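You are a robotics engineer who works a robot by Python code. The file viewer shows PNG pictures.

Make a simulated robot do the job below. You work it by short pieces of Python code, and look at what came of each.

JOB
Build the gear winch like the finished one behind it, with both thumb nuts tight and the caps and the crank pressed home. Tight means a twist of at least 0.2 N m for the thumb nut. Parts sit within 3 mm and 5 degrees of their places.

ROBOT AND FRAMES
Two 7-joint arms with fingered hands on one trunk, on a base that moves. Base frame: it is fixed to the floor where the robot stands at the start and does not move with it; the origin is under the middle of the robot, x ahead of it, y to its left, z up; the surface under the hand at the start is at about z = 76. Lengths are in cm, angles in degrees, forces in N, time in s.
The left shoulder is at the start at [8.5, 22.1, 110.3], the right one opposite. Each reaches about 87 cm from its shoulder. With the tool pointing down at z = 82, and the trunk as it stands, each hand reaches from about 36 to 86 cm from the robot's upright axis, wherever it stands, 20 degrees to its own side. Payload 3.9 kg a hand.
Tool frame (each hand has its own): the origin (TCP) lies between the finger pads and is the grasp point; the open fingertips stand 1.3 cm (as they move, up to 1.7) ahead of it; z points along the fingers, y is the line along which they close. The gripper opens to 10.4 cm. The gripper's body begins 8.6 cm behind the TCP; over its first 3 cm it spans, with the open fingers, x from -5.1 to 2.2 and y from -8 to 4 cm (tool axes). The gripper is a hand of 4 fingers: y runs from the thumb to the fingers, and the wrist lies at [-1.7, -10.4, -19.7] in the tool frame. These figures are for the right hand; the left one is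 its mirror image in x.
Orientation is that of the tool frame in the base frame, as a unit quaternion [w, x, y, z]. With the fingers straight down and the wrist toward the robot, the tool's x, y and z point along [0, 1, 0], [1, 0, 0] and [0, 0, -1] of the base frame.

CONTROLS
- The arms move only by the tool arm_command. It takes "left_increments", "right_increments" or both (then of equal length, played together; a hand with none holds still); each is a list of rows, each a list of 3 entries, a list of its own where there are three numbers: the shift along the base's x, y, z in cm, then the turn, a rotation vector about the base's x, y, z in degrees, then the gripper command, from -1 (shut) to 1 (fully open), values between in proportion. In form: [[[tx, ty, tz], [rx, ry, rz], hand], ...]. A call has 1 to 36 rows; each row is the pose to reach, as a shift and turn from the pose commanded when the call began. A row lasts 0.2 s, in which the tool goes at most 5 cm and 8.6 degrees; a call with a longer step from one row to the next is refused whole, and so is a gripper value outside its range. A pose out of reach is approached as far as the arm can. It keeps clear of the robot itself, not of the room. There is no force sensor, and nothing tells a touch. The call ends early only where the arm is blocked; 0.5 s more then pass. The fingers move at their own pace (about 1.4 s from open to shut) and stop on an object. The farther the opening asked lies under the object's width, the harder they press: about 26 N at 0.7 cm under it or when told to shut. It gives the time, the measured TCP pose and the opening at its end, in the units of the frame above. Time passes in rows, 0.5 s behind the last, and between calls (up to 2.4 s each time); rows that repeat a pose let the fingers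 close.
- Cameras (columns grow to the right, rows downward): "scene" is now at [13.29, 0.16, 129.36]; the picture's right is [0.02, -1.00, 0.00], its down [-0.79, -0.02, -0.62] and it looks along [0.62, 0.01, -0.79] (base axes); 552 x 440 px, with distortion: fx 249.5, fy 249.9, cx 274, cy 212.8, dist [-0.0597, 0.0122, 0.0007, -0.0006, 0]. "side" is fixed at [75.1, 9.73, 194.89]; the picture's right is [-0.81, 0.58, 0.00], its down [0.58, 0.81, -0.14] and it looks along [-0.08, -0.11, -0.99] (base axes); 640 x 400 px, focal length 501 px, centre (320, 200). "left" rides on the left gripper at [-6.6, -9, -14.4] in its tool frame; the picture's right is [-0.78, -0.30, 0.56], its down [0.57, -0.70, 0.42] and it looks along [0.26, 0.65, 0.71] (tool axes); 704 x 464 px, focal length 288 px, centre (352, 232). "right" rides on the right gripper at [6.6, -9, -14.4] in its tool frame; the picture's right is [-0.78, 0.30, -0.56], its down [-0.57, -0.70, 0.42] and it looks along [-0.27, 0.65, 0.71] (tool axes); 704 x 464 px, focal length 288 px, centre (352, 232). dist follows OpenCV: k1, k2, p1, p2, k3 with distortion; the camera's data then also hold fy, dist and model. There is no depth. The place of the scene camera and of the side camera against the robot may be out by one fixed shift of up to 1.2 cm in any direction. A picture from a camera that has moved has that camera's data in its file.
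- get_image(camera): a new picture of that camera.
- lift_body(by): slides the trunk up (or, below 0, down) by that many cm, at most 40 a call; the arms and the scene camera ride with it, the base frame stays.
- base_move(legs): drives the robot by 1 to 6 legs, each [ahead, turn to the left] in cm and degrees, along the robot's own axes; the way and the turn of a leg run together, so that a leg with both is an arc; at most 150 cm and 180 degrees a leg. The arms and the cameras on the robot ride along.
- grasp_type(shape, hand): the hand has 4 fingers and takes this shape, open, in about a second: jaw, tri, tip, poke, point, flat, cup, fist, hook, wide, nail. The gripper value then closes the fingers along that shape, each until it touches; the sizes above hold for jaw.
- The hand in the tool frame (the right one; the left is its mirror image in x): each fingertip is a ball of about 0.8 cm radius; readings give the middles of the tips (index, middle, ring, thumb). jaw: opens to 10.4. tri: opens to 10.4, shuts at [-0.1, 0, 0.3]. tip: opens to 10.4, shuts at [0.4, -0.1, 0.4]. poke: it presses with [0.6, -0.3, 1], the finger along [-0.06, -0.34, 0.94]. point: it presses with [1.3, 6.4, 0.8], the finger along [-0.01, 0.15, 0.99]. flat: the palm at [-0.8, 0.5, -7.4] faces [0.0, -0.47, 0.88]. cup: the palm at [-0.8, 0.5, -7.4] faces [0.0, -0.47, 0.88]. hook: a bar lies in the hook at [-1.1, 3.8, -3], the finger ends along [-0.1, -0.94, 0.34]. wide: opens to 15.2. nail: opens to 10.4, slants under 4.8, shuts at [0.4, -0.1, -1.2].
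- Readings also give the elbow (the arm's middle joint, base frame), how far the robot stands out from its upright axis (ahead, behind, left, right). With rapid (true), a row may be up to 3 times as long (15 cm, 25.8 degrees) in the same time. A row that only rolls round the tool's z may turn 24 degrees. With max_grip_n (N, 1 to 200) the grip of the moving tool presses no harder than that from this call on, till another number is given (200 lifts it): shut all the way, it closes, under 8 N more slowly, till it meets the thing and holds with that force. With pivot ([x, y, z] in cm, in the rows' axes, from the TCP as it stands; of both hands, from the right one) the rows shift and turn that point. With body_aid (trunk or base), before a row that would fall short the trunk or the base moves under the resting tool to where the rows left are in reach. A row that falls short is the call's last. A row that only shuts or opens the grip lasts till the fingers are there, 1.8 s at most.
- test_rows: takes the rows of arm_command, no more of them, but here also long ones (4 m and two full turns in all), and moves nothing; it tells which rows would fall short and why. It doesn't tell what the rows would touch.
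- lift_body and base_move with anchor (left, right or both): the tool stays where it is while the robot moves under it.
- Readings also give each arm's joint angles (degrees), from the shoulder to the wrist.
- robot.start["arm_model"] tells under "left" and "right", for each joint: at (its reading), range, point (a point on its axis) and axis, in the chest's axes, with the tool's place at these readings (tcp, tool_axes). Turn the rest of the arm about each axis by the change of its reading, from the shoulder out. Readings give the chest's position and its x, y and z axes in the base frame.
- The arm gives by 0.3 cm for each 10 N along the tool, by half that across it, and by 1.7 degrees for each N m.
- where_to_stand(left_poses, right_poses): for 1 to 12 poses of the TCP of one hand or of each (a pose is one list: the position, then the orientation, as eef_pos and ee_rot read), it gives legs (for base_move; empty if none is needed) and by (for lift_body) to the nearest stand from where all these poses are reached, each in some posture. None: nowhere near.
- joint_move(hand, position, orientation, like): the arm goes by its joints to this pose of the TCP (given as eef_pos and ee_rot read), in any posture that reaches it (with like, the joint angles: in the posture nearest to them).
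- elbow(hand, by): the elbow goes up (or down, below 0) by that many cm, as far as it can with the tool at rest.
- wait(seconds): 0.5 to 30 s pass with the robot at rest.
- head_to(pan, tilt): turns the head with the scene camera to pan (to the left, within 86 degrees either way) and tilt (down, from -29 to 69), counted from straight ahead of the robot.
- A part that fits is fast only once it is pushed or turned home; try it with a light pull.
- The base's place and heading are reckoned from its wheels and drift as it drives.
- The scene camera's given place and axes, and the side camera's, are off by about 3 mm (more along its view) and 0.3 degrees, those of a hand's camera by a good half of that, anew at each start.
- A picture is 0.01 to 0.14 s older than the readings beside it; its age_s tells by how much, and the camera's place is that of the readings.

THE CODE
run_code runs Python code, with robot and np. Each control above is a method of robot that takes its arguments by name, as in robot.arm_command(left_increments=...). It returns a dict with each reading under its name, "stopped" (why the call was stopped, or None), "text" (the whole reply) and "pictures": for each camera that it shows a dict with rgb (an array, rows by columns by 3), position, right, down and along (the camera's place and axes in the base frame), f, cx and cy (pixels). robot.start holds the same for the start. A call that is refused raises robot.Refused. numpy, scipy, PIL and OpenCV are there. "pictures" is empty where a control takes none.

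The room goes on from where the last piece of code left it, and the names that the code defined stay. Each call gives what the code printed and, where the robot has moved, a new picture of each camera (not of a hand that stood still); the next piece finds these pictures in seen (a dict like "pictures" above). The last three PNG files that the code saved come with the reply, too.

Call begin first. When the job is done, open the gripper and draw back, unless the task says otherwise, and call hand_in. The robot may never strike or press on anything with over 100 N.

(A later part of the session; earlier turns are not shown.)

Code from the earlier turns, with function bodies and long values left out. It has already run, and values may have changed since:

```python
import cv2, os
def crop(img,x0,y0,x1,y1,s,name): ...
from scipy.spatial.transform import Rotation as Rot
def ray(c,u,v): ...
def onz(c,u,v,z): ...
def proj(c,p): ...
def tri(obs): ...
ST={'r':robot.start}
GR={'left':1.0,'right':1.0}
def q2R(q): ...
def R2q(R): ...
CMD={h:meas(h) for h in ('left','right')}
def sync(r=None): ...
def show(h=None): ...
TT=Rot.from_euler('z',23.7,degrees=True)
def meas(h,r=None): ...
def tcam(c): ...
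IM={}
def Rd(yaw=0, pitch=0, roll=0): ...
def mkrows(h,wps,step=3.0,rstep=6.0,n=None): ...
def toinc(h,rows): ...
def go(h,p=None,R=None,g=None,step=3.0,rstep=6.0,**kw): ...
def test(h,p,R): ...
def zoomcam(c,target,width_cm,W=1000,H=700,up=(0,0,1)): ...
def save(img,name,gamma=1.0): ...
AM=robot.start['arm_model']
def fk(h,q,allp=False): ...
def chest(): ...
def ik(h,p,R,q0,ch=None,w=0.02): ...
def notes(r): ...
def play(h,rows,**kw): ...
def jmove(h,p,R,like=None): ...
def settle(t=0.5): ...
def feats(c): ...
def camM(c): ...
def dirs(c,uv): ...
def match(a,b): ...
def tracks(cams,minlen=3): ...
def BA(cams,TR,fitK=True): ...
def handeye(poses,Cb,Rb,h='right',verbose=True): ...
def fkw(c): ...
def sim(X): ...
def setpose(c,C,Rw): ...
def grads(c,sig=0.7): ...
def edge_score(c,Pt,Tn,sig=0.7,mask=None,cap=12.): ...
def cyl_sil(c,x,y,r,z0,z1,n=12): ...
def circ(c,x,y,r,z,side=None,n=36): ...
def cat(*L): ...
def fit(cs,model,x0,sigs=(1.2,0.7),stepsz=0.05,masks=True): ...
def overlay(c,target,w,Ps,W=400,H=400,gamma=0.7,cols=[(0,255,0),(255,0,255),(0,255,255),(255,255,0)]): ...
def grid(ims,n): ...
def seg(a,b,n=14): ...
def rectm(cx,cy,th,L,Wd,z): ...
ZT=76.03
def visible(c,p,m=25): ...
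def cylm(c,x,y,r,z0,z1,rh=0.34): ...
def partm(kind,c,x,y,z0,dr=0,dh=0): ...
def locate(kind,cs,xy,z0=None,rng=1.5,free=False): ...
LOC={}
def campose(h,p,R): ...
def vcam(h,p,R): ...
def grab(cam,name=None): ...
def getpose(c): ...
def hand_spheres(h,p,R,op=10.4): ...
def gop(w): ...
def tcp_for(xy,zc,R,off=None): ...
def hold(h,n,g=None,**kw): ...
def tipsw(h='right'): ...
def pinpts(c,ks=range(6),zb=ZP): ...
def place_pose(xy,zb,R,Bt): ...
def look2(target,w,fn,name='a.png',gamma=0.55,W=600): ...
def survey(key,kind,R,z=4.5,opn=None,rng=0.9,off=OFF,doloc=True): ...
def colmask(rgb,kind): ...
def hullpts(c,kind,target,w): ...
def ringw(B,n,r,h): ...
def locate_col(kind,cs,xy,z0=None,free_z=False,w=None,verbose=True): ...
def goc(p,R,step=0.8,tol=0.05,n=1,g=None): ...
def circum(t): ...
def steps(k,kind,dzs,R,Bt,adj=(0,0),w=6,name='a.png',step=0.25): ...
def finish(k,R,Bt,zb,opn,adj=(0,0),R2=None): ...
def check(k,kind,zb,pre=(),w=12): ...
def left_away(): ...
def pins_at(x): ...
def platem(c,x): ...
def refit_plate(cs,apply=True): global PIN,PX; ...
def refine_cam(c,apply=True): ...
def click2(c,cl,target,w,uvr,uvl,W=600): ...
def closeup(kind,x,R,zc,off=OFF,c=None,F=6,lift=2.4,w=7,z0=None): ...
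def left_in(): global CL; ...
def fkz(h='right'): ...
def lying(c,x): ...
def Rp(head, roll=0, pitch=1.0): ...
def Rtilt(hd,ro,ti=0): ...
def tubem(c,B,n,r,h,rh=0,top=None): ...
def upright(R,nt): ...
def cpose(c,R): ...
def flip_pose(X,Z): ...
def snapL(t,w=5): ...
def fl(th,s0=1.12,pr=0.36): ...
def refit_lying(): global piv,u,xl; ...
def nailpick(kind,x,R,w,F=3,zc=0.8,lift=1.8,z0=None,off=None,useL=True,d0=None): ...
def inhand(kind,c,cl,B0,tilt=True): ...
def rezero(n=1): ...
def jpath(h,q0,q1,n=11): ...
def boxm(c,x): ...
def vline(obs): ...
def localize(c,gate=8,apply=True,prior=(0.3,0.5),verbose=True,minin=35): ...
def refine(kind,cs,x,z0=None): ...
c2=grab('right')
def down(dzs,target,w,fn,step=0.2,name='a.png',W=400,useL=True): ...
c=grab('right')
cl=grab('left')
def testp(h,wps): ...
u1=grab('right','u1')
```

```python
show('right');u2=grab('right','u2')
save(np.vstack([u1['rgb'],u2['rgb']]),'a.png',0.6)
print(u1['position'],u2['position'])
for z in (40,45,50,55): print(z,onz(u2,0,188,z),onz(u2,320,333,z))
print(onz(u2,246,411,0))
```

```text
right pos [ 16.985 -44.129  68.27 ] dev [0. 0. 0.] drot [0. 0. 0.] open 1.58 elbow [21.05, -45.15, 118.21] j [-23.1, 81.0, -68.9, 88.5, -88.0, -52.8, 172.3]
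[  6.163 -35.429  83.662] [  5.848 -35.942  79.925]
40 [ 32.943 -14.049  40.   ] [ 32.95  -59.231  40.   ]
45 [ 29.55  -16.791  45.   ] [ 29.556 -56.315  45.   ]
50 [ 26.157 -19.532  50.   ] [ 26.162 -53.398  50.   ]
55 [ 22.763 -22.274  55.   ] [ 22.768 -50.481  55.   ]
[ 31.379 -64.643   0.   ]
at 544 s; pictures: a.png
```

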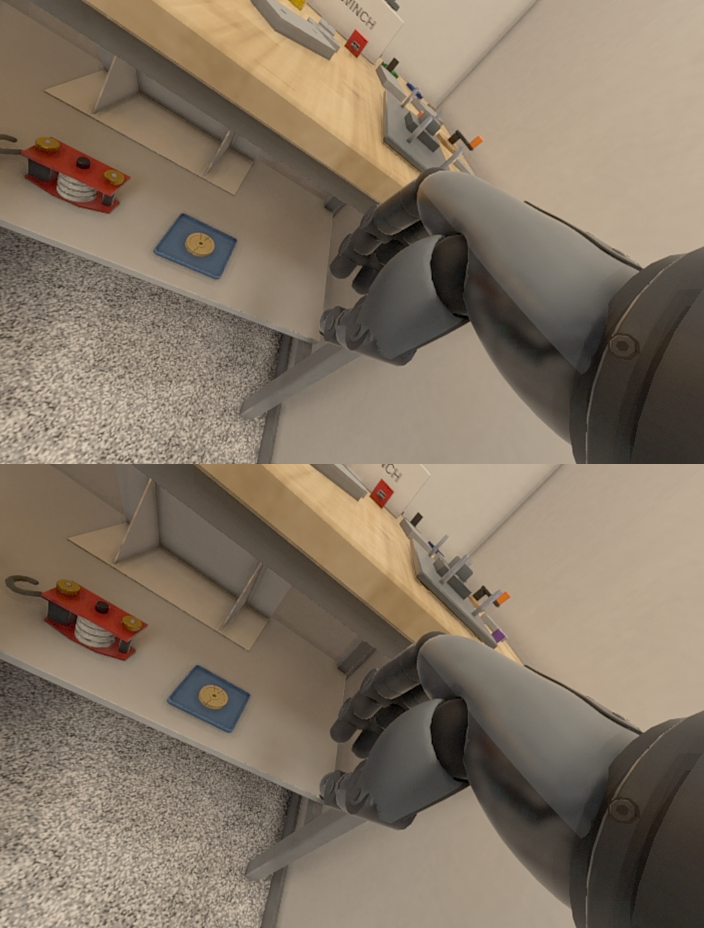

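```python
s=grab('scene')
print(tri([(c2,20,300),(s,244,401)]),tri([(c2,63,443),(s,305,401)]))
print(tri([(u1,200,244),(u2,213,695-464)]),tri([(u1,218,278),(u2,230,730-464)]),tri([(u1,153,250),(u2,167,700-464)]))
print(tri([(c2,300,425),(u1,218,278)]))
def pose7(p,R): return [float(v) for v in TT.apply(p)]+[float(v) for v in R2q(TT*R)]
for k in ['blackpost2','green','blue2','nut1','nut2','red2','white2','purple3']:
    for yaw in(0,):
        r=robot.where_to_stand(right_poses=[pose7(np.r_[LOC[k],77.4],Rd(yaw,2)),pose7(np.r_[LOC[k],90],Rd(yaw,2))]);print(k,yaw,r['text'][:200])
```

```text
(array([14.238, 11.996, 23.988]), [array([-3.7,  1.7]), array([-0.2, -1.3])]) (array([ 14.278, -12.096,  23.027]), [array([-1. ,  1.3]), array([-0.2, -0.4])])
(array([ 44.693, -35.814,  37.376]), [array([-0.3, -0.1]), array([0.3, 0.1])]) (array([ 39.204, -41.118,  37.647]), [array([-0.3, -0.1]), array([0.3, 0.1])]) (array([ 44.09 , -29.613,  31.2  ]), [array([0.6, 0.1]), array([-0.5, -0.1])])
(array([ 55.988, -41.183,  10.253]), [array([13.1,  7.1]), array([-16.1,   3.3])])
blackpost2 0 legs: [[0.0, -26.6], [16.77, 0.0], [0.0, 26.6]]
by: -10.0
green 0 legs: [[0.0, -18.4], [23.72, 0.0], [0.0, 18.4]]
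by: -10.0
blue2 0 legs: [[0.0, -26.6], [33.54, 0.0], [0.0, 26.6]]
by: -10.0
nut1 0 legs: [[0.0, -26.6], [33.54, 0.0], [0.0, 26.6]]
by: 0.0
nut2 0 legs: [[0.0, -14.0], [30.92, 0.0], [0.0, 14.0]]
by: -10.0
red2 0 legs: [[30.0, 0.0]]
by: -10.0
white2 0 legs: [[22.5, 0.0]]
by: -10.0
purple3 0 legs: [[30.0, 0.0]]
by: -10.0
at 544 s; pictures: scene, side
```

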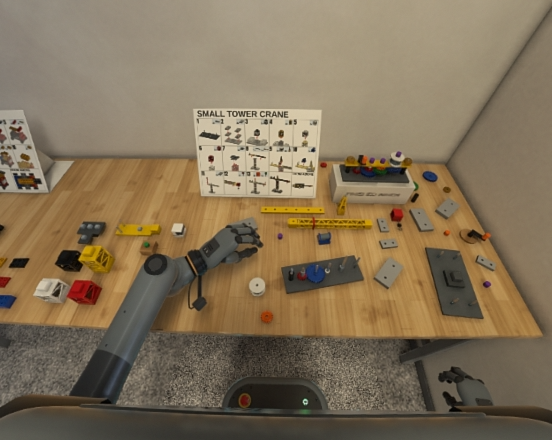

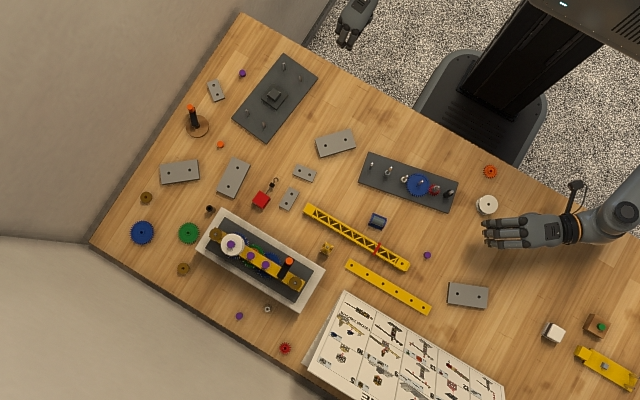

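```python
wps=[([17,-44,72],Rd(-15,15)),([18,-44,86],Rd(-30,5)),([34,-42,90],Rd(-10,8)),([52,-35,95],Rd(0,8))]
t=testp('right',wps);print(t)
if 'every' in t: play('right',mkrows('right',wps))
show('right')
sd=grab('side');print(onz(sd,456,92,24),onz(sd,508,125,24),onz(sd,415,105,22),onz(sd,545,140,22))
save(cv2.resize(sd['rgb'][:200,380:640],None,fx=4,fy=4,interpolation=cv2.INTER_CUBIC),'a.png',0.5)
```

```text
every row is in reach
right pos [ 52.033 -34.745  95.37 ] dev [0.033 0.255 0.37 ] drot [ 0.1    0.109 -0.213] open 1.58 elbow [30.24, -42.56, 127.17] j [9.9, 97.6, -42.6, 125.8, 22.0, -33.2, 79.0]
[ -5.905 -11.913  24.   ] [-4.654  9.589 24.   ] [  4.94  -22.082  22.   ] [-7.415 23.769 22.   ]
at 549 s; pictures: scene, right, side, a.png
```

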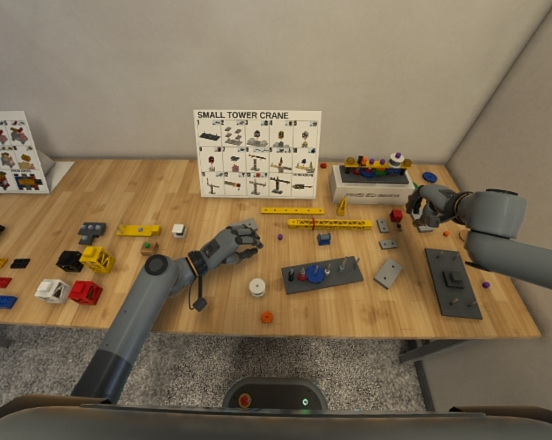

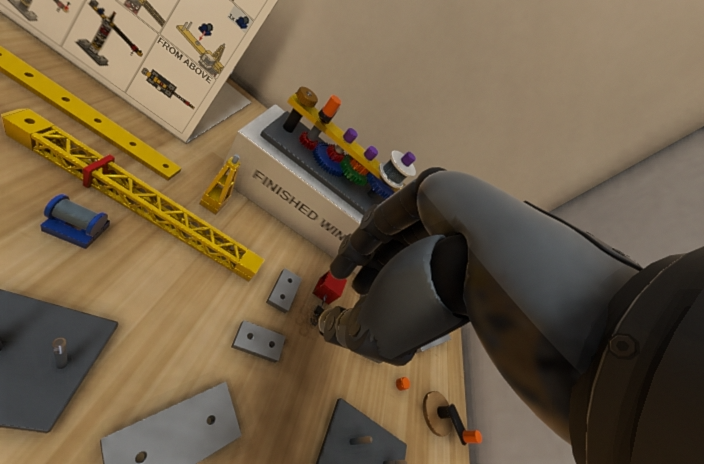

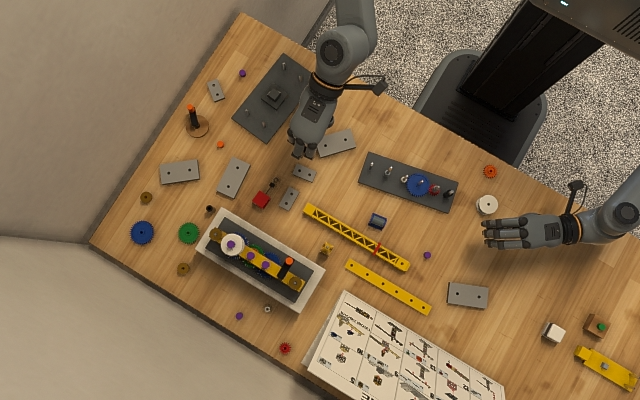

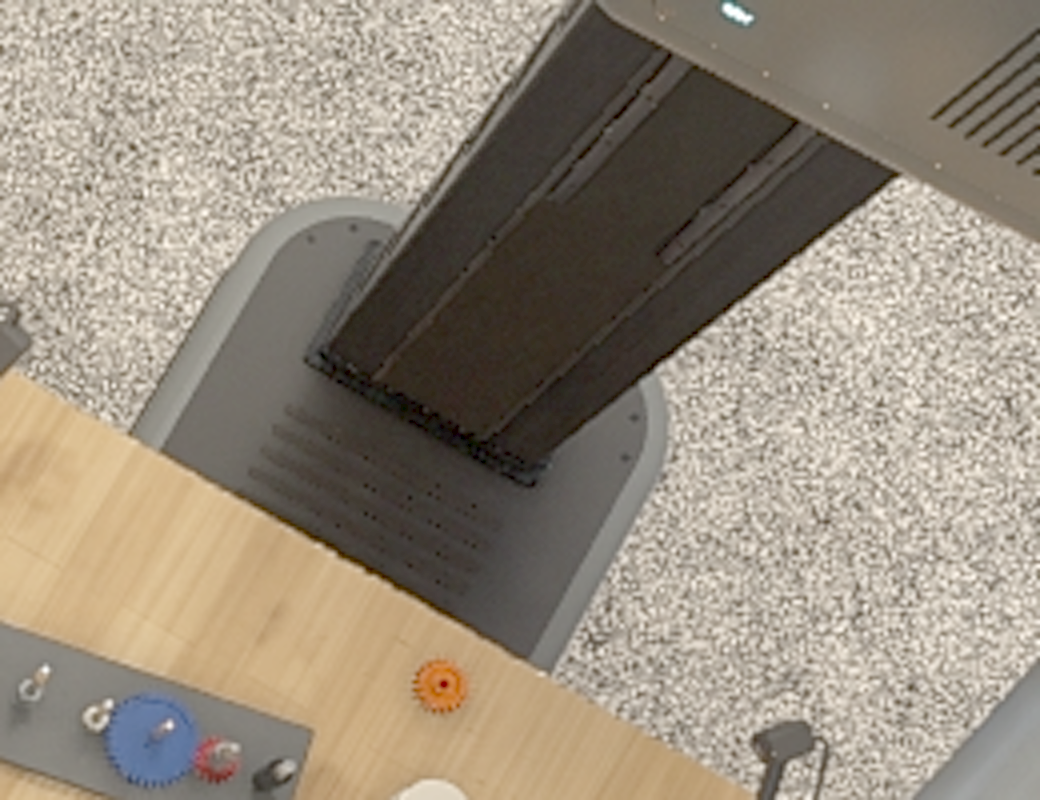

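```python
o,d=ray(sd,600,41)
for a in(4,8,12,15): print(a,o+d*(a-o[0])/d[0])
cp,cR=chest();print(cp,AM['right']['range'])
q=ST['r']['right_joint angles'];_,_,pts=fk('right',q,True);print(np.array([cp+cR.apply(p) for p in pts]))
for dz in(0,-5):
  for k in ['blackpost2','green','blue2','nut1','nut2','red2','white2','purple3']:
    out=[]
    for yaw in(-45,-30,-15,0,15,30,45):
        qq,e1,e2,el,mg=ik('right',np.r_[LOC[k],77.4],Rd(yaw,2),[40,40,-40,50,0,-40,40],ch=(cp+[24,0,dz],cR))
        out.append('%d:%s'%(yaw,'X%.1f'%e1 if e1>0.1 or e2>0.5 else '%d/%d'%(qq[3],mg)))
    print(dz,k,' '.join(out))
```

```text
4 [ 4.     3.927 98.656]
8 [  8.      2.459 104.261]
12 [ 12.      0.991 109.867]
15 [ 15.     -0.11  114.071]
[  0.09   -0.018 124.97 ] [[-66.0, 170.0], [-23.0, 147.0], [-147.0, 147.0], [2.0, 144.0], [-164.0, 164.0], [-115.0, 115.0], [-172.0, 172.0]]
[[  7.004 -15.398 124.975]
 [  7.324 -22.344 125.003]
 [  7.537 -30.934 126.166]
 [ 10.534 -51.144 127.278]
 [ 19.326 -47.777 121.019]
 [ 39.054 -36.547 113.295]
 [ 42.93  -36.543 109.395]]
0 blackpost2 -45:91/52 -30:92/51 -15:91/52 0:89/54 15:86/57 30:78/60 45:69/51
0 green -45:73/61 -30:76/67 -15:76/67 0:73/70 15:65/63 30:52/50 45:26/24
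0 blue2 -45:39/37 -30:39/37 -15:25/23 0:X1.2 15:X2.5 30:X3.9 45:X5.3
0 nut1 -45:56/54 -30:56/54 -15:49/47 0:33/31 15:X1.1 30:X2.6 45:X3.9
0 nut2 -45:53/51 -30:57/55 -15:58/56 0:54/52 15:42/40 30:X0.6 45:X2.1
0 red2 -45:52/40 -30:60/45 -15:65/50 0:67/54 15:67/56 30:64/56 45:56/52
0 white2 -45:71/42 -30:77/51 -15:80/60 0:82/61 15:81/62 30:78/65 45:71/62
0 purple3 -45:58/48 -30:63/54 -15:67/60 0:67/63 15:65/63 30:58/56 45:43/41
-5 blackpost2 -45:101/42 -30:101/42 -15:99/44 0:97/46 15:94/49 30:86/57 45:78/50
-5 green -45:84/58 -30:85/58 -15:84/59 0:82/61 15:74/66 30:64/56 45:49/46
-5 blue2 -45:52/50 -30:53/51 -15:47/45 0:30/28 15:X1.2 30:X2.7 45:X4.1
-5 nut1 -45:68/66 -30:67/65 -15:61/59 0:51/49 15:26/24 30:X1.4 45:X2.8
-5 nut2 -45:66/57 -30:69/67 -15:69/67 0:65/63 15:56/54 30:40/38 45:X0.9
-5 red2 -45:63/36 -30:70/45 -15:75/55 0:77/59 15:76/61 30:74/62 45:67/59
-5 white2 -45:79/35 -30:87/45 -15:90/53 0:91/52 15:90/53 30:87/56 45:80/63
-5 purple3 -45:68/43 -30:74/53 -15:77/64 0:77/66 15:75/68 30:68/66 45:58/56
at 549 s; pictures: none, as the robot has not moved
```

```python
def drive(d,turn=0.0):
    c0,R0_=chest()
    r=robot.base_move(legs=[[float(d),float(turn)]]);ST['r']=r
    c1,R1_=chest();Q=R1_*R0_.inv()
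    for h in CMD:
        p=c1+Q.apply(CMD[h][0]-c0);p[2]=CMD[h][0][2];CMD[h]=(p,Q*CMD[h][1])
    print('drive',r['stopped'],r['robot x, y, heading'],c1,notes(r));show()
    return r
wps=[([50,-50,103],Rd(-20,10))];t=testp('right',wps);print(t)
play('right',mkrows('right',wps));show()
drive(12)
```

```text
every row is in reach
left pos [46.924  5.59  87.86 ] dev [-0.037 -0.001  0.004] drot [ 0.027 -0.231 -0.086] open 0.56 elbow [-11.26, 29.53, 98.11] j [-15.2, 19.9, -11.8, 114.0, 97.9, -40.4, -71.1]
right pos [ 50.094 -49.959 103.34 ] dev [0.094 0.041 0.34 ] drot [ 0.262 -0.445 -0.001] open 1.58 elbow [25.97, -39.76, 140.39] j [8.5, 126.8, -48.6, 120.5, 15.9, -17.0, 113.7]
drive None [11.11, 4.71, 23.2] [ 11.98   -0.126 125.11 ] []
left pos [58.91   5.527 88.   ] dev [-0.031  0.162  0.144] drot [ 0.066 -0.205 -0.219] open 0.56 elbow [0.15, 34.22, 97.74] j [-15.2, 19.9, -11.8, 114.0, 97.8, -40.4, -71.1]
right pos [ 61.963 -50.189 103.14 ] dev [0.13  0.042 0.14 ] drot [ 0.132 -0.353  0.045] open 1.58 elbow [36.96, -35.13, 140.41] j [8.5, 126.8, -48.5, 120.6, 15.9, -17.1, 113.5]
at 552 s; pictures: scene, right, left, side
```

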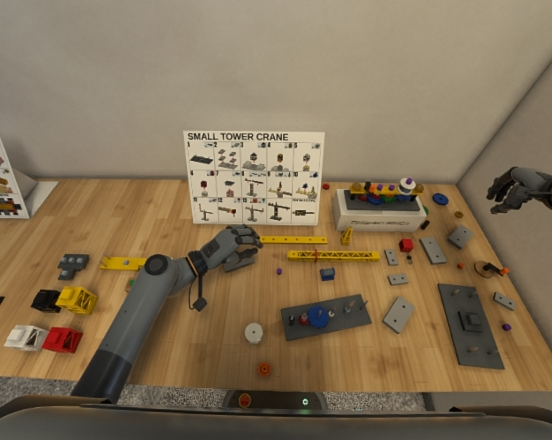

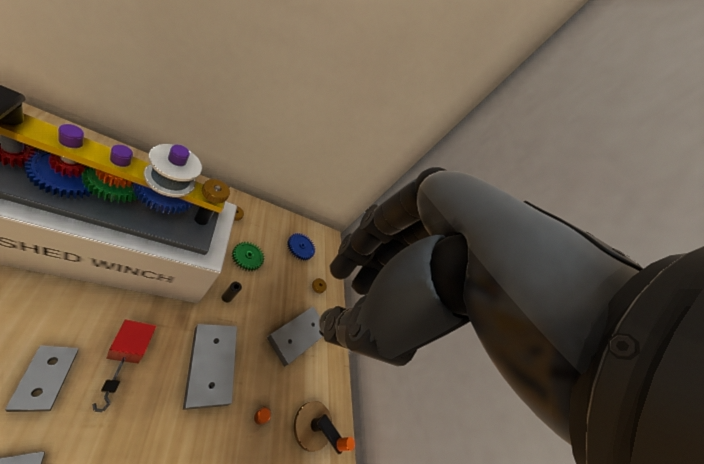

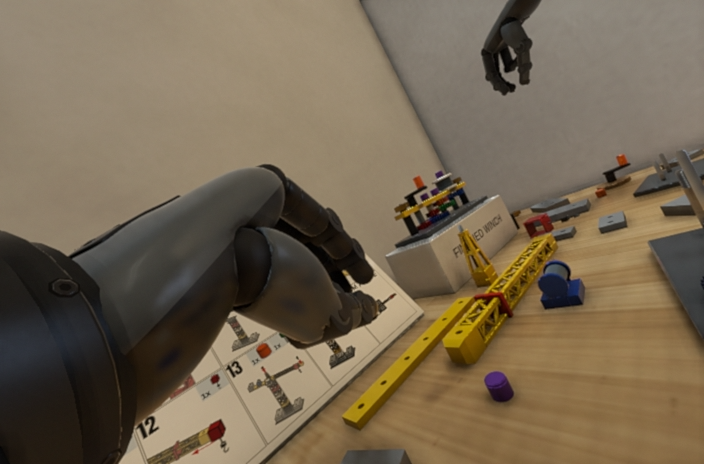

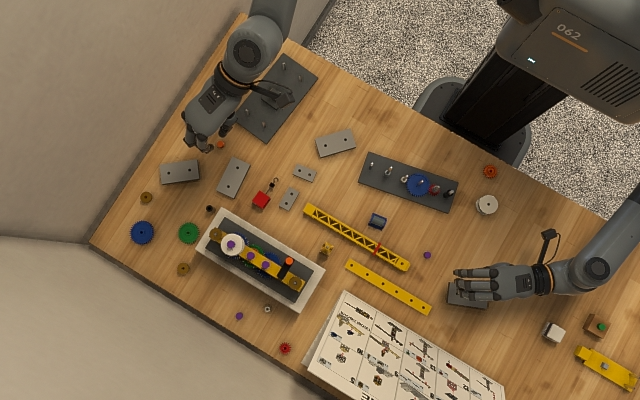

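```python
f0=grab('right','f0');l0=grab('left','l0')
drive(12)
f1=grab('right','f1');l1=grab('left','l1');s1=grab('scene','s1')
```

```text
drive None [22.08, 9.63, 23.5] [ 24.246  -0.17  124.97 ] []
left pos [71.035  5.458 87.72 ] dev [-0.078  0.05  -0.136] drot [ 0.066 -0.235 -0.145] open 0.56 elbow [11.14, 39.04, 97.77] j [-15.2, 19.9, -11.8, 114.0, 97.8, -40.4, -71.1]
right pos [ 74.302 -49.992 103.17 ] dev [0.166 0.193 0.17 ] drot [ 0.218 -0.433  0.113] open 1.58 elbow [48.32, -30.42, 140.71] j [8.5, 126.8, -48.5, 120.6, 15.9, -17.1, 113.5]
at 554 s; pictures: scene, right, left, side
```

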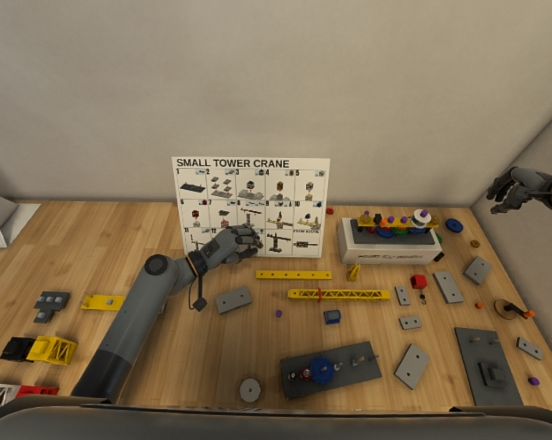

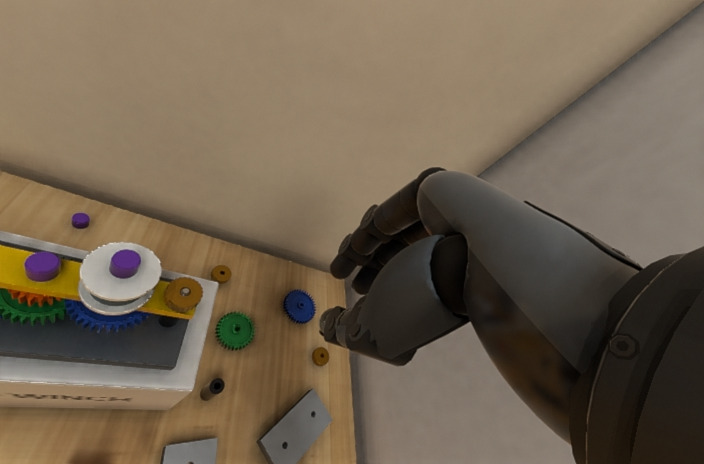

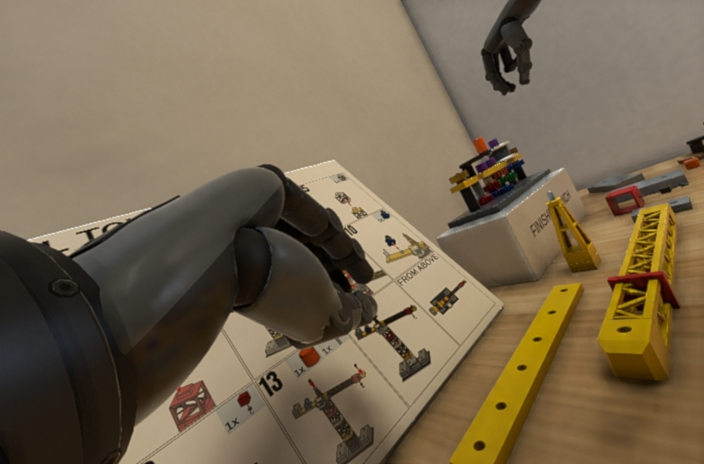

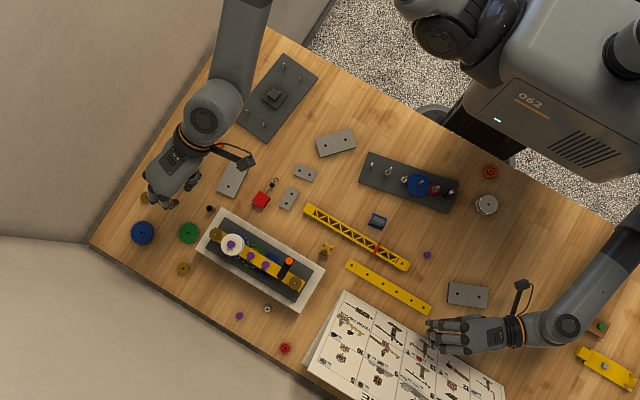

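```python
V=[([84,-56,100],Rd(-25,0)),([86,-48,101],Rd(-15,0)),([88,-38,101.5],Rd(0,0)),([88,-27,101.5],Rd(0,0)),([88,-25,101.5],Rd(30,0))]
print(testp('right',V))
FV=[]
for i,(p,R) in enumerate(V):
    go('right',p,R);settle();FV.append(grab('right','f%d'%(i+2)));show('right')
save(grid([c['rgb'] for c in FV[:4]],2),'a.png',0.7)
```

```text
every row is in reach
right pos [ 83.774 -55.93  100.07 ] dev [-0.226  0.07   0.07 ] drot [ 0.376 -0.348  0.003] open 1.58 elbow [56.07, -30.87, 121.84] j [20.2, 83.1, -26.9, 91.4, 59.0, -53.3, 45.1]
right pos [ 85.919 -47.96  101.15 ] dev [-0.081  0.04   0.15 ] drot [ 0.252 -0.26  -0.263] open 1.58 elbow [56.98, -29.76, 120.59] j [25.2, 79.2, -28.7, 97.3, 57.4, -56.9, 42.2]
right pos [ 88.067 -37.916 101.63 ] dev [0.067 0.084 0.13 ] drot [ 0.664 -0.388 -0.031] open 1.58 elbow [59.37, -26.96, 118.83] j [32.2, 72.4, -32.0, 101.0, 58.3, -59.3, 33.9]
right pos [ 88.017 -26.885 101.56 ] dev [0.017 0.115 0.06 ] drot [ 0.664 -0.388 -0.031] open 1.58 elbow [61.2, -22.66, 116.46] j [37.7, 63.2, -38.6, 107.6, 46.2, -67.8, 47.5]
right pos [ 88.011 -25.081 101.51 ] dev [ 0.011 -0.081  0.01 ] drot [ 0.503 -0.297 -0.063] open 1.58 elbow [61.88, -22.85, 117.56] j [40.4, 64.0, -37.1, 102.5, 69.0, -59.3, 9.7]
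at 564 s; pictures: scene, right, side, a.png
```

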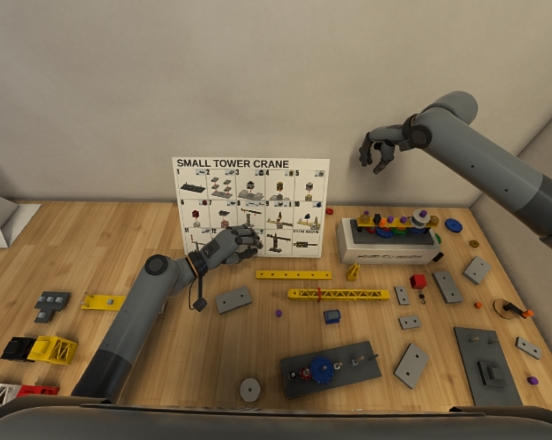

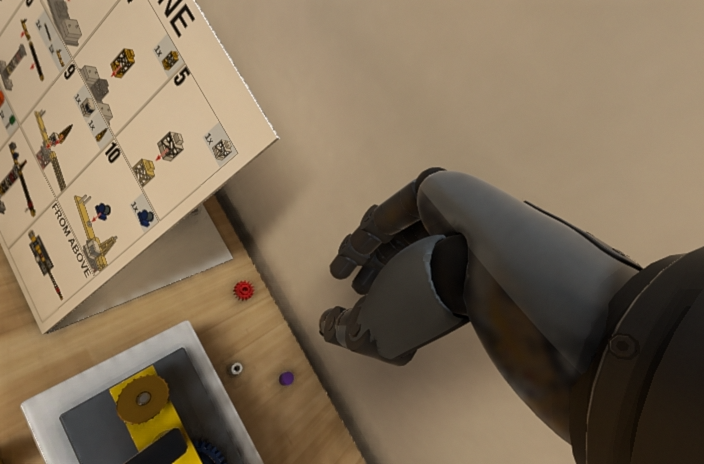

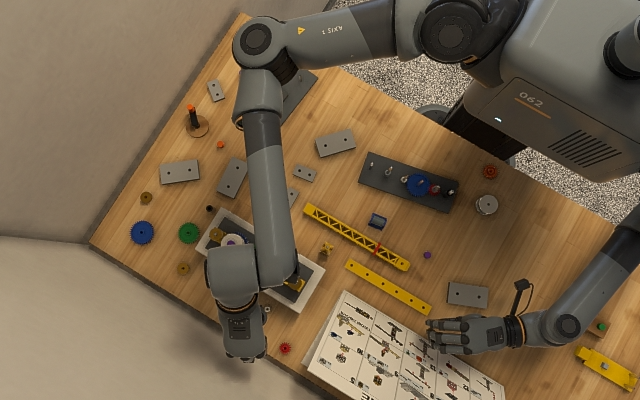

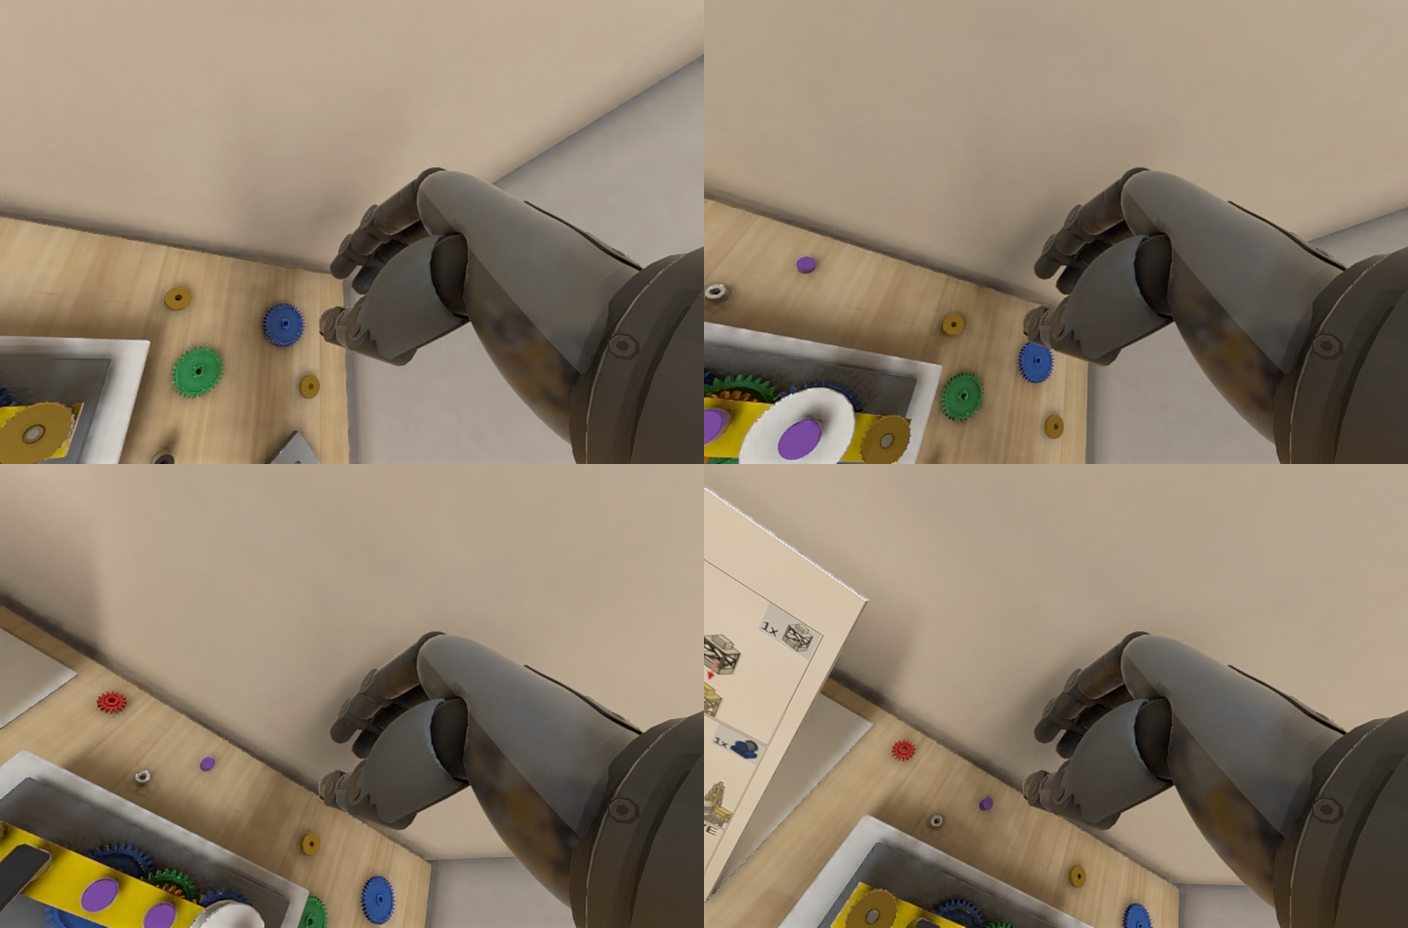

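```python
def frames(h,q,ch=None):
    cp,cR=ch or chest();m=AM[h];T=np.eye(4);P_=[];A_=[];Ts=[]
    for i in range(7):
        ax=np.array(m['axis'][i]);ax=ax/np.linalg.norm(ax);pt=np.array(m['point'][i])
        P_.append(cp+cR.apply(T[:3,:3]@pt+T[:3,3]));A_.append(cR.apply(T[:3,:3]@ax))
        Rm=Rot.from_rotvec(ax*np.radians(q[i]-m['at'][i])).as_matrix()
        A=np.eye(4);A[:3,:3]=Rm;A[:3,3]=pt-Rm@pt;T=T@A
    return np.array(P_),np.array(A_)
J,AX=frames('right',ST['r']['right_joint angles']);print(J,AX);print(CMD['right'][1].inv().apply(J-CMD['right'][0]),CMD['right'][1].inv().apply(AX))
sd=grab('side','sd_f');sc=grab('scene','sc_f')
def ov(c,box,k):
    im=cv2.resize(c['rgb'][box[1]:box[3],box[0]:box[2]],None,fx=k,fy=k,interpolation=cv2.INTER_CUBIC);im=(255*(im/255.)**0.6).astype(np.uint8)
    f=lambda p:tuple(int(v) for v in (proj(c,p)-box[:2]+0.5)*k)
    for i in range(3,7):
        cv2.line(im,f(J[i]-5*AX[i]),f(J[i]+5*AX[i]),(0,255,0),1);cv2.circle(im,f(J[i]),3,(255,0,0),-1);cv2.putText(im,str(i+1),f(J[i]+5*AX[i]),0,0.6,(255,255,0),1)
    cv2.circle(im,f(campose('right',*CMD['right'])[0]),4,(255,0,255),-1)
    return im
save(ov(sd,np.array([170,0,370,380]),3),'a.png');save(ov(sc,np.array([340,70,552,260]),5),'b.png')
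```

```text
[[ 30.982 -15.515 125.137]
 [ 32.272 -22.332 125.602]
 [ 36.077 -29.728 123.152]
 [ 47.623 -45.678 117.588]
 [ 57.97  -41.144 118.018]
 [ 79.776 -31.691 121.199]
 [ 82.657 -29.983 116.839]] [[-0.006 -0.955  0.295]
 [-0.763 -0.187 -0.619]
 [ 0.439 -0.853 -0.283]
 [ 0.081 -0.276  0.958]
 [ 0.779  0.617  0.112]
 [ 0.61  -0.787  0.096]
 [ 0.524  0.309 -0.793]]
[[ 36.723 -44.636 -23.637]
 [ 30.175 -46.928 -24.102]
 [ 21.867 -47.331 -21.652]
 [  2.281 -45.306 -16.088]
 [  1.034 -34.078 -16.518]
 [ -1.683 -10.468 -19.699]
 [ -1.643  -7.119 -15.339]] [[-0.825 -0.483 -0.295]
 [ 0.219 -0.754  0.619]
 [-0.958 -0.047  0.283]
 [-0.279 -0.068 -0.958]
 [ 0.145  0.983 -0.112]
 [-0.986  0.134 -0.096]
 [ 0.006  0.609  0.793]]
at 564 s; pictures: a.png, b.png
```

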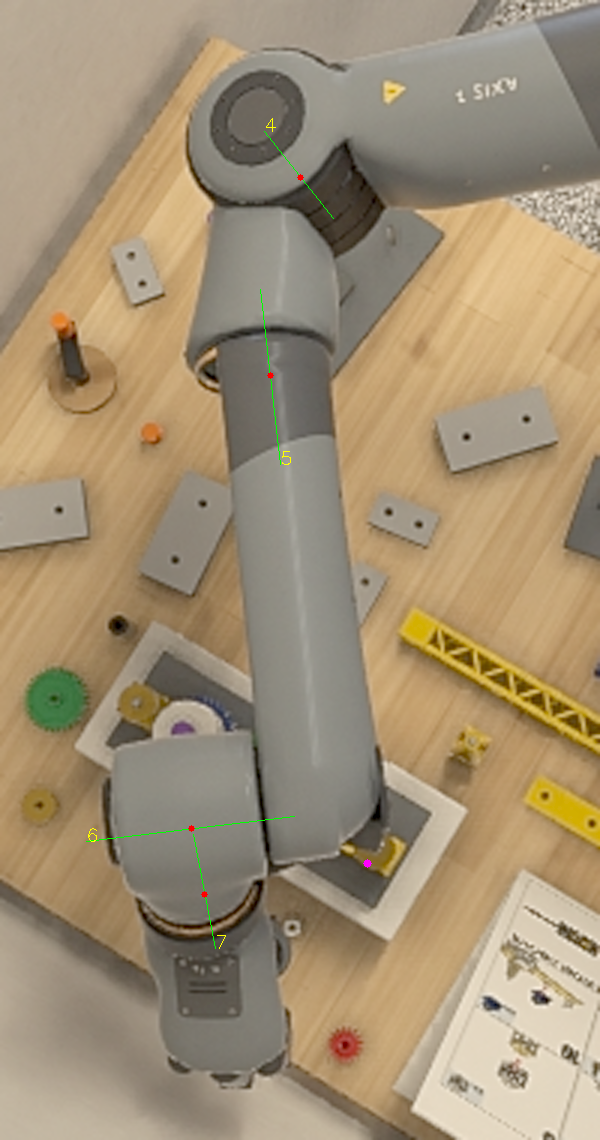

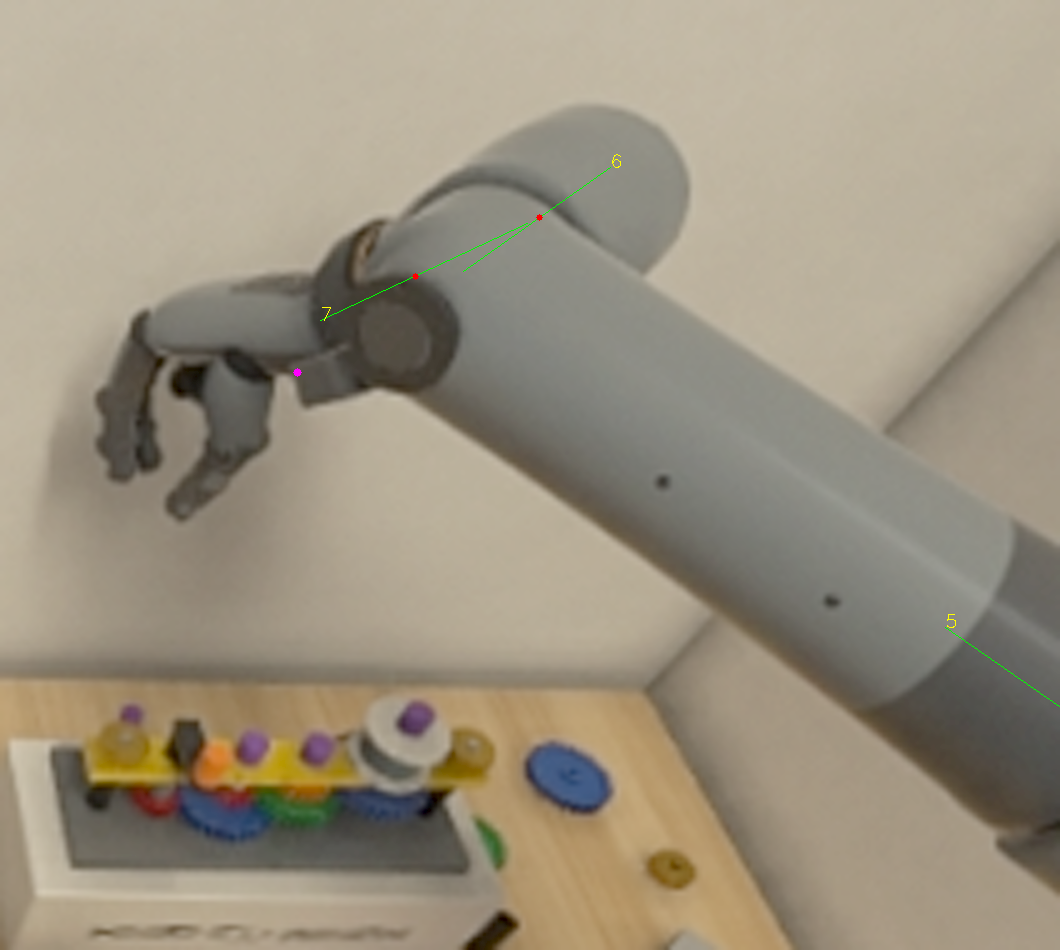

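```python
OB={'red2':[(FV[2],111,238),(FV[3],199,286),(FV[4],243,290)],
'white2':[(FV[1],12,291),(FV[2],142,313),(FV[3],232,357),(FV[4],236,369)],
'purple3':[(FV[1],102,265),(FV[2],208,300),(FV[3],282,340),(FV[4],286,379)],
'nut2':[(FV[0],178,298),(FV[1],249,324),(FV[2],311,380),(FV[3],374,412)],
'blue2':[(FV[0],284,325),(FV[1],332,361),(FV[2],378,436),(f1,298,306)],
'green':[(FV[0],198,371),(FV[1],259,397),(f1,234,330)],
'nut1':[(FV[0],310,386),(FV[1],350,427),(f1,321,356)],
'post2':[(f1,217,385),(FV[0],164,459),(f0,236,286)],
'sheet_tr':[(FV[3],164,137),(FV[4],278,139),(s1,331,158)],
'sheet_foot':[(FV[2],78,210),(FV[3],170,263),(FV[4],233,258)],
'box_rl':[(FV[2],22,286),(FV[3],163,350),(FV[4],189,321)],
'box_rr':[(FV[0],150,341),(FV[1],238,364),(FV[2],309,425),(f1,219,281)],
'lnut':[(FV[3],169,452),(FV[4],143,398),(s1,364,217)],
'rnut':[(FV[0],34,433),(FV[1],183,440),(f1,184,294)],
'dcap':[(FV[1],95,440),(f1,125,260),(f0,179,151)],
'cap3':[(FV[2],160,452),(f1,42,263),(f0,121,152)],
'cap2':[(FV[2],100,430),(f0,70,131)]}
FP={}
for k,v in OB.items():
    FP[k],e=tri(v);print(k,FP[k],np.abs(e).max())
print('wall',onz(FV[2],100,195,ZT),onz(FV[2],300,322,ZT),onz(FV[4],300,365,ZT),onz(FV[4],48,333,ZT))
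save(grid([overlay(c,FP[k],7,[[FP[k]]],300,300,0.6) for k,cs in(('red2',(FV[2],FV[4])),('white2',(FV[2],FV[4])),('purple3',(FV[1],FV[2])),('nut2',(FV[0],f1)),('blue2',(FV[0],f1)),('green',(FV[0],f1))) for c in cs],4),'a.png')
```

```text
red2 [ 92.421 -19.026  76.141] 1.3
white2 [ 86.88  -27.075  77.067] 1.6
purple3 [ 91.448 -31.829  76.785] 1.2
nut2 [ 88.892 -48.555  77.445] 1.2
blue2 [ 86.783 -61.475  76.542] 2.2
green [ 81.454 -52.143  75.936] 2.0
nut1 [ 79.425 -65.677  76.116] 0.9
post2 [ 74.292 -50.418  78.208] 1.4
sheet_tr [ 89.084 -14.299 102.413] 1.2
sheet_foot [ 93.106 -14.605  76.54 ] 2.3
box_rl [ 83.371 -20.282  84.848] 2.3
box_rr [ 83.275 -46.852  84.579] 0.9
lnut [ 78.043 -23.97   91.478] 3.1
rnut [ 77.776 -43.057  91.245] 2.3
dcap [ 77.728 -38.764  94.253] 1.9
cap3 [ 77.823 -34.593  91.297] 2.9
cap2 [ 77.779 -31.07   91.399] 2.4
wall [ 96.016 -14.602  76.03 ] [ 95.235 -44.343  76.03 ] [ 94.288 -31.66   76.03 ] [ 74.581 -14.094  76.03 ]
at 564 s; pictures: a.png
```

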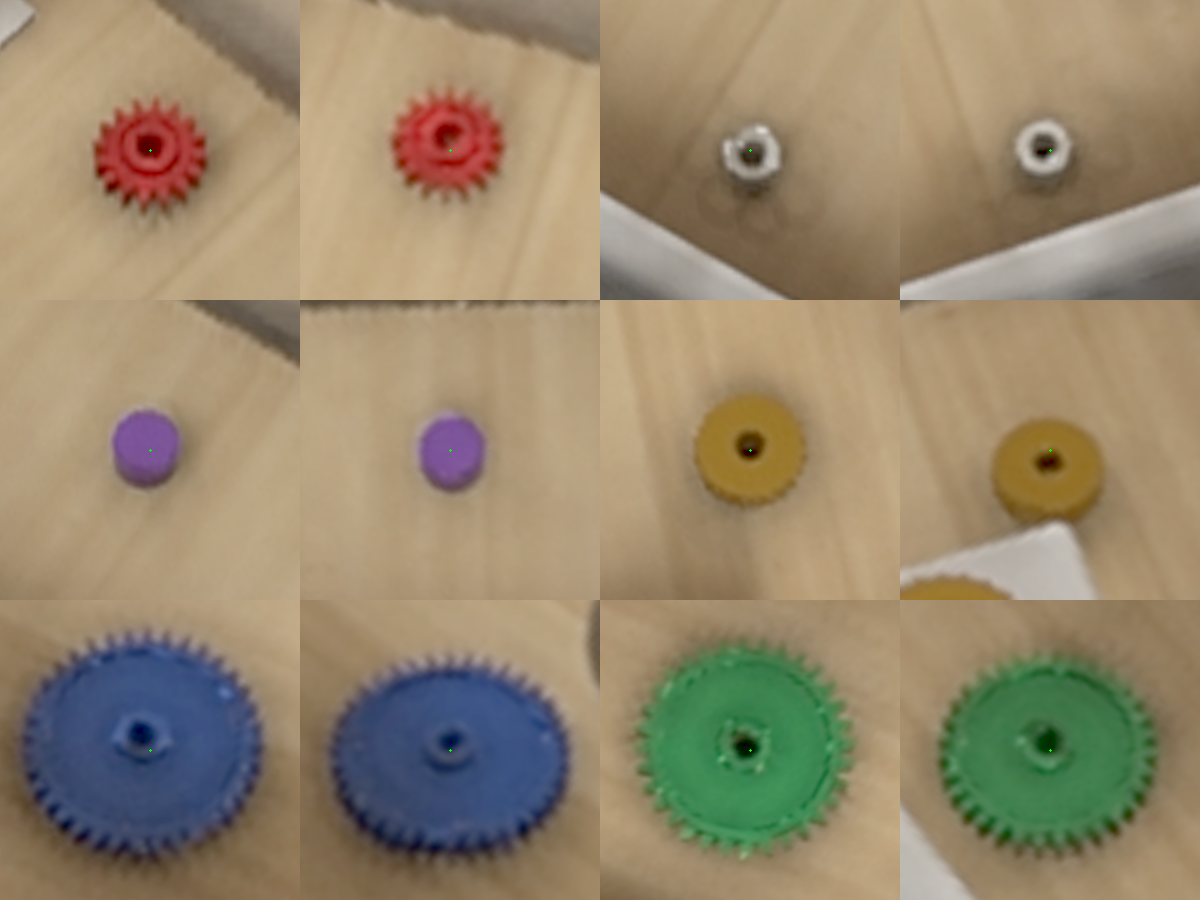

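```python
print([ (k,v.get('hand')) for k,v in IM.items()][-40:])
def ortho(cam,p,R,x0,yr=(-18,9),zr=(-28,3),s=30):
    yy,zz=np.meshgrid(np.arange(yr[0],yr[1],1/s),np.arange(zr[0],zr[1],1/s))
    Pw=p+R.apply(np.c_[np.full(yy.size,x0),yy.ravel(),zz.ravel()]);m=proj(cam,Pw).reshape(*yy.shape,2).astype(np.float32)
    im=cv2.remap(cam['rgb'],m[...,0],m[...,1],cv2.INTER_CUBIC);im=(255*(im/255.)**0.55).astype(np.uint8).copy()
    for y in range(yr[0],yr[1],2):
        cv2.line(im,(int((y-yr[0])*s),0),(int((y-yr[0])*s),im.shape[0]),(0,200,0),1);cv2.putText(im,str(y),(int((y-yr[0])*s)+2,12),0,0.45,(255,0,0),1)
    for z in range(zr[0],zr[1],2):
        cv2.line(im,(0,int((z-zr[0])*s)),(im.shape[1],int((z-zr[0])*s)),(0,200,0),1);cv2.putText(im,str(z),(2,int((z-zr[0])*s)+12),0,0.45,(255,0,0),1)
    return im
print(c['true'][0],cl['position'])
save(ortho(cl,*c['true'],0.5),'a.png');save(cl['rgb'],'b.png',0.55)
```

```text
[('pl4', 'right'), ('pl5', 'right'), ('pl6', 'right'), ('pl7', 'right'), ('pl8', 'right'), ('pl9', 'right'), ('pl10', 'right'), ('pl11', 'right'), ('pl12', 'right'), ('pl13', 'right'), ('pl14', 'right'), ('pl15', 'right'), ('pl16', 'right'), ('pl17', 'right'), ('pl18', 'right'), ('pl19', 'right'), ('g1', 'right'), ('L0', 'left'), ('L1', 'left'), ('r0', 'right'), ('r1', 'right'), ('r2', 'right'), ('r3', 'right'), ('r4', 'right'), ('r5', 'right'), ('r6', 'right'), ('u1', 'right'), ('u2', 'right'), ('f0', 'right'), ('l0', 'left'), ('f1', 'right'), ('l1', 'left'), ('s1', None), ('f2', 'right'), ('f3', 'right'), ('f4', 'right'), ('f5', 'right'), ('f6', 'right'), ('sd_f', None), ('sc_f', None)]
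[42.56  -3.947 80.652] [31.79  15.484 91.099]
at 564 s; pictures: a.png, b.png
```

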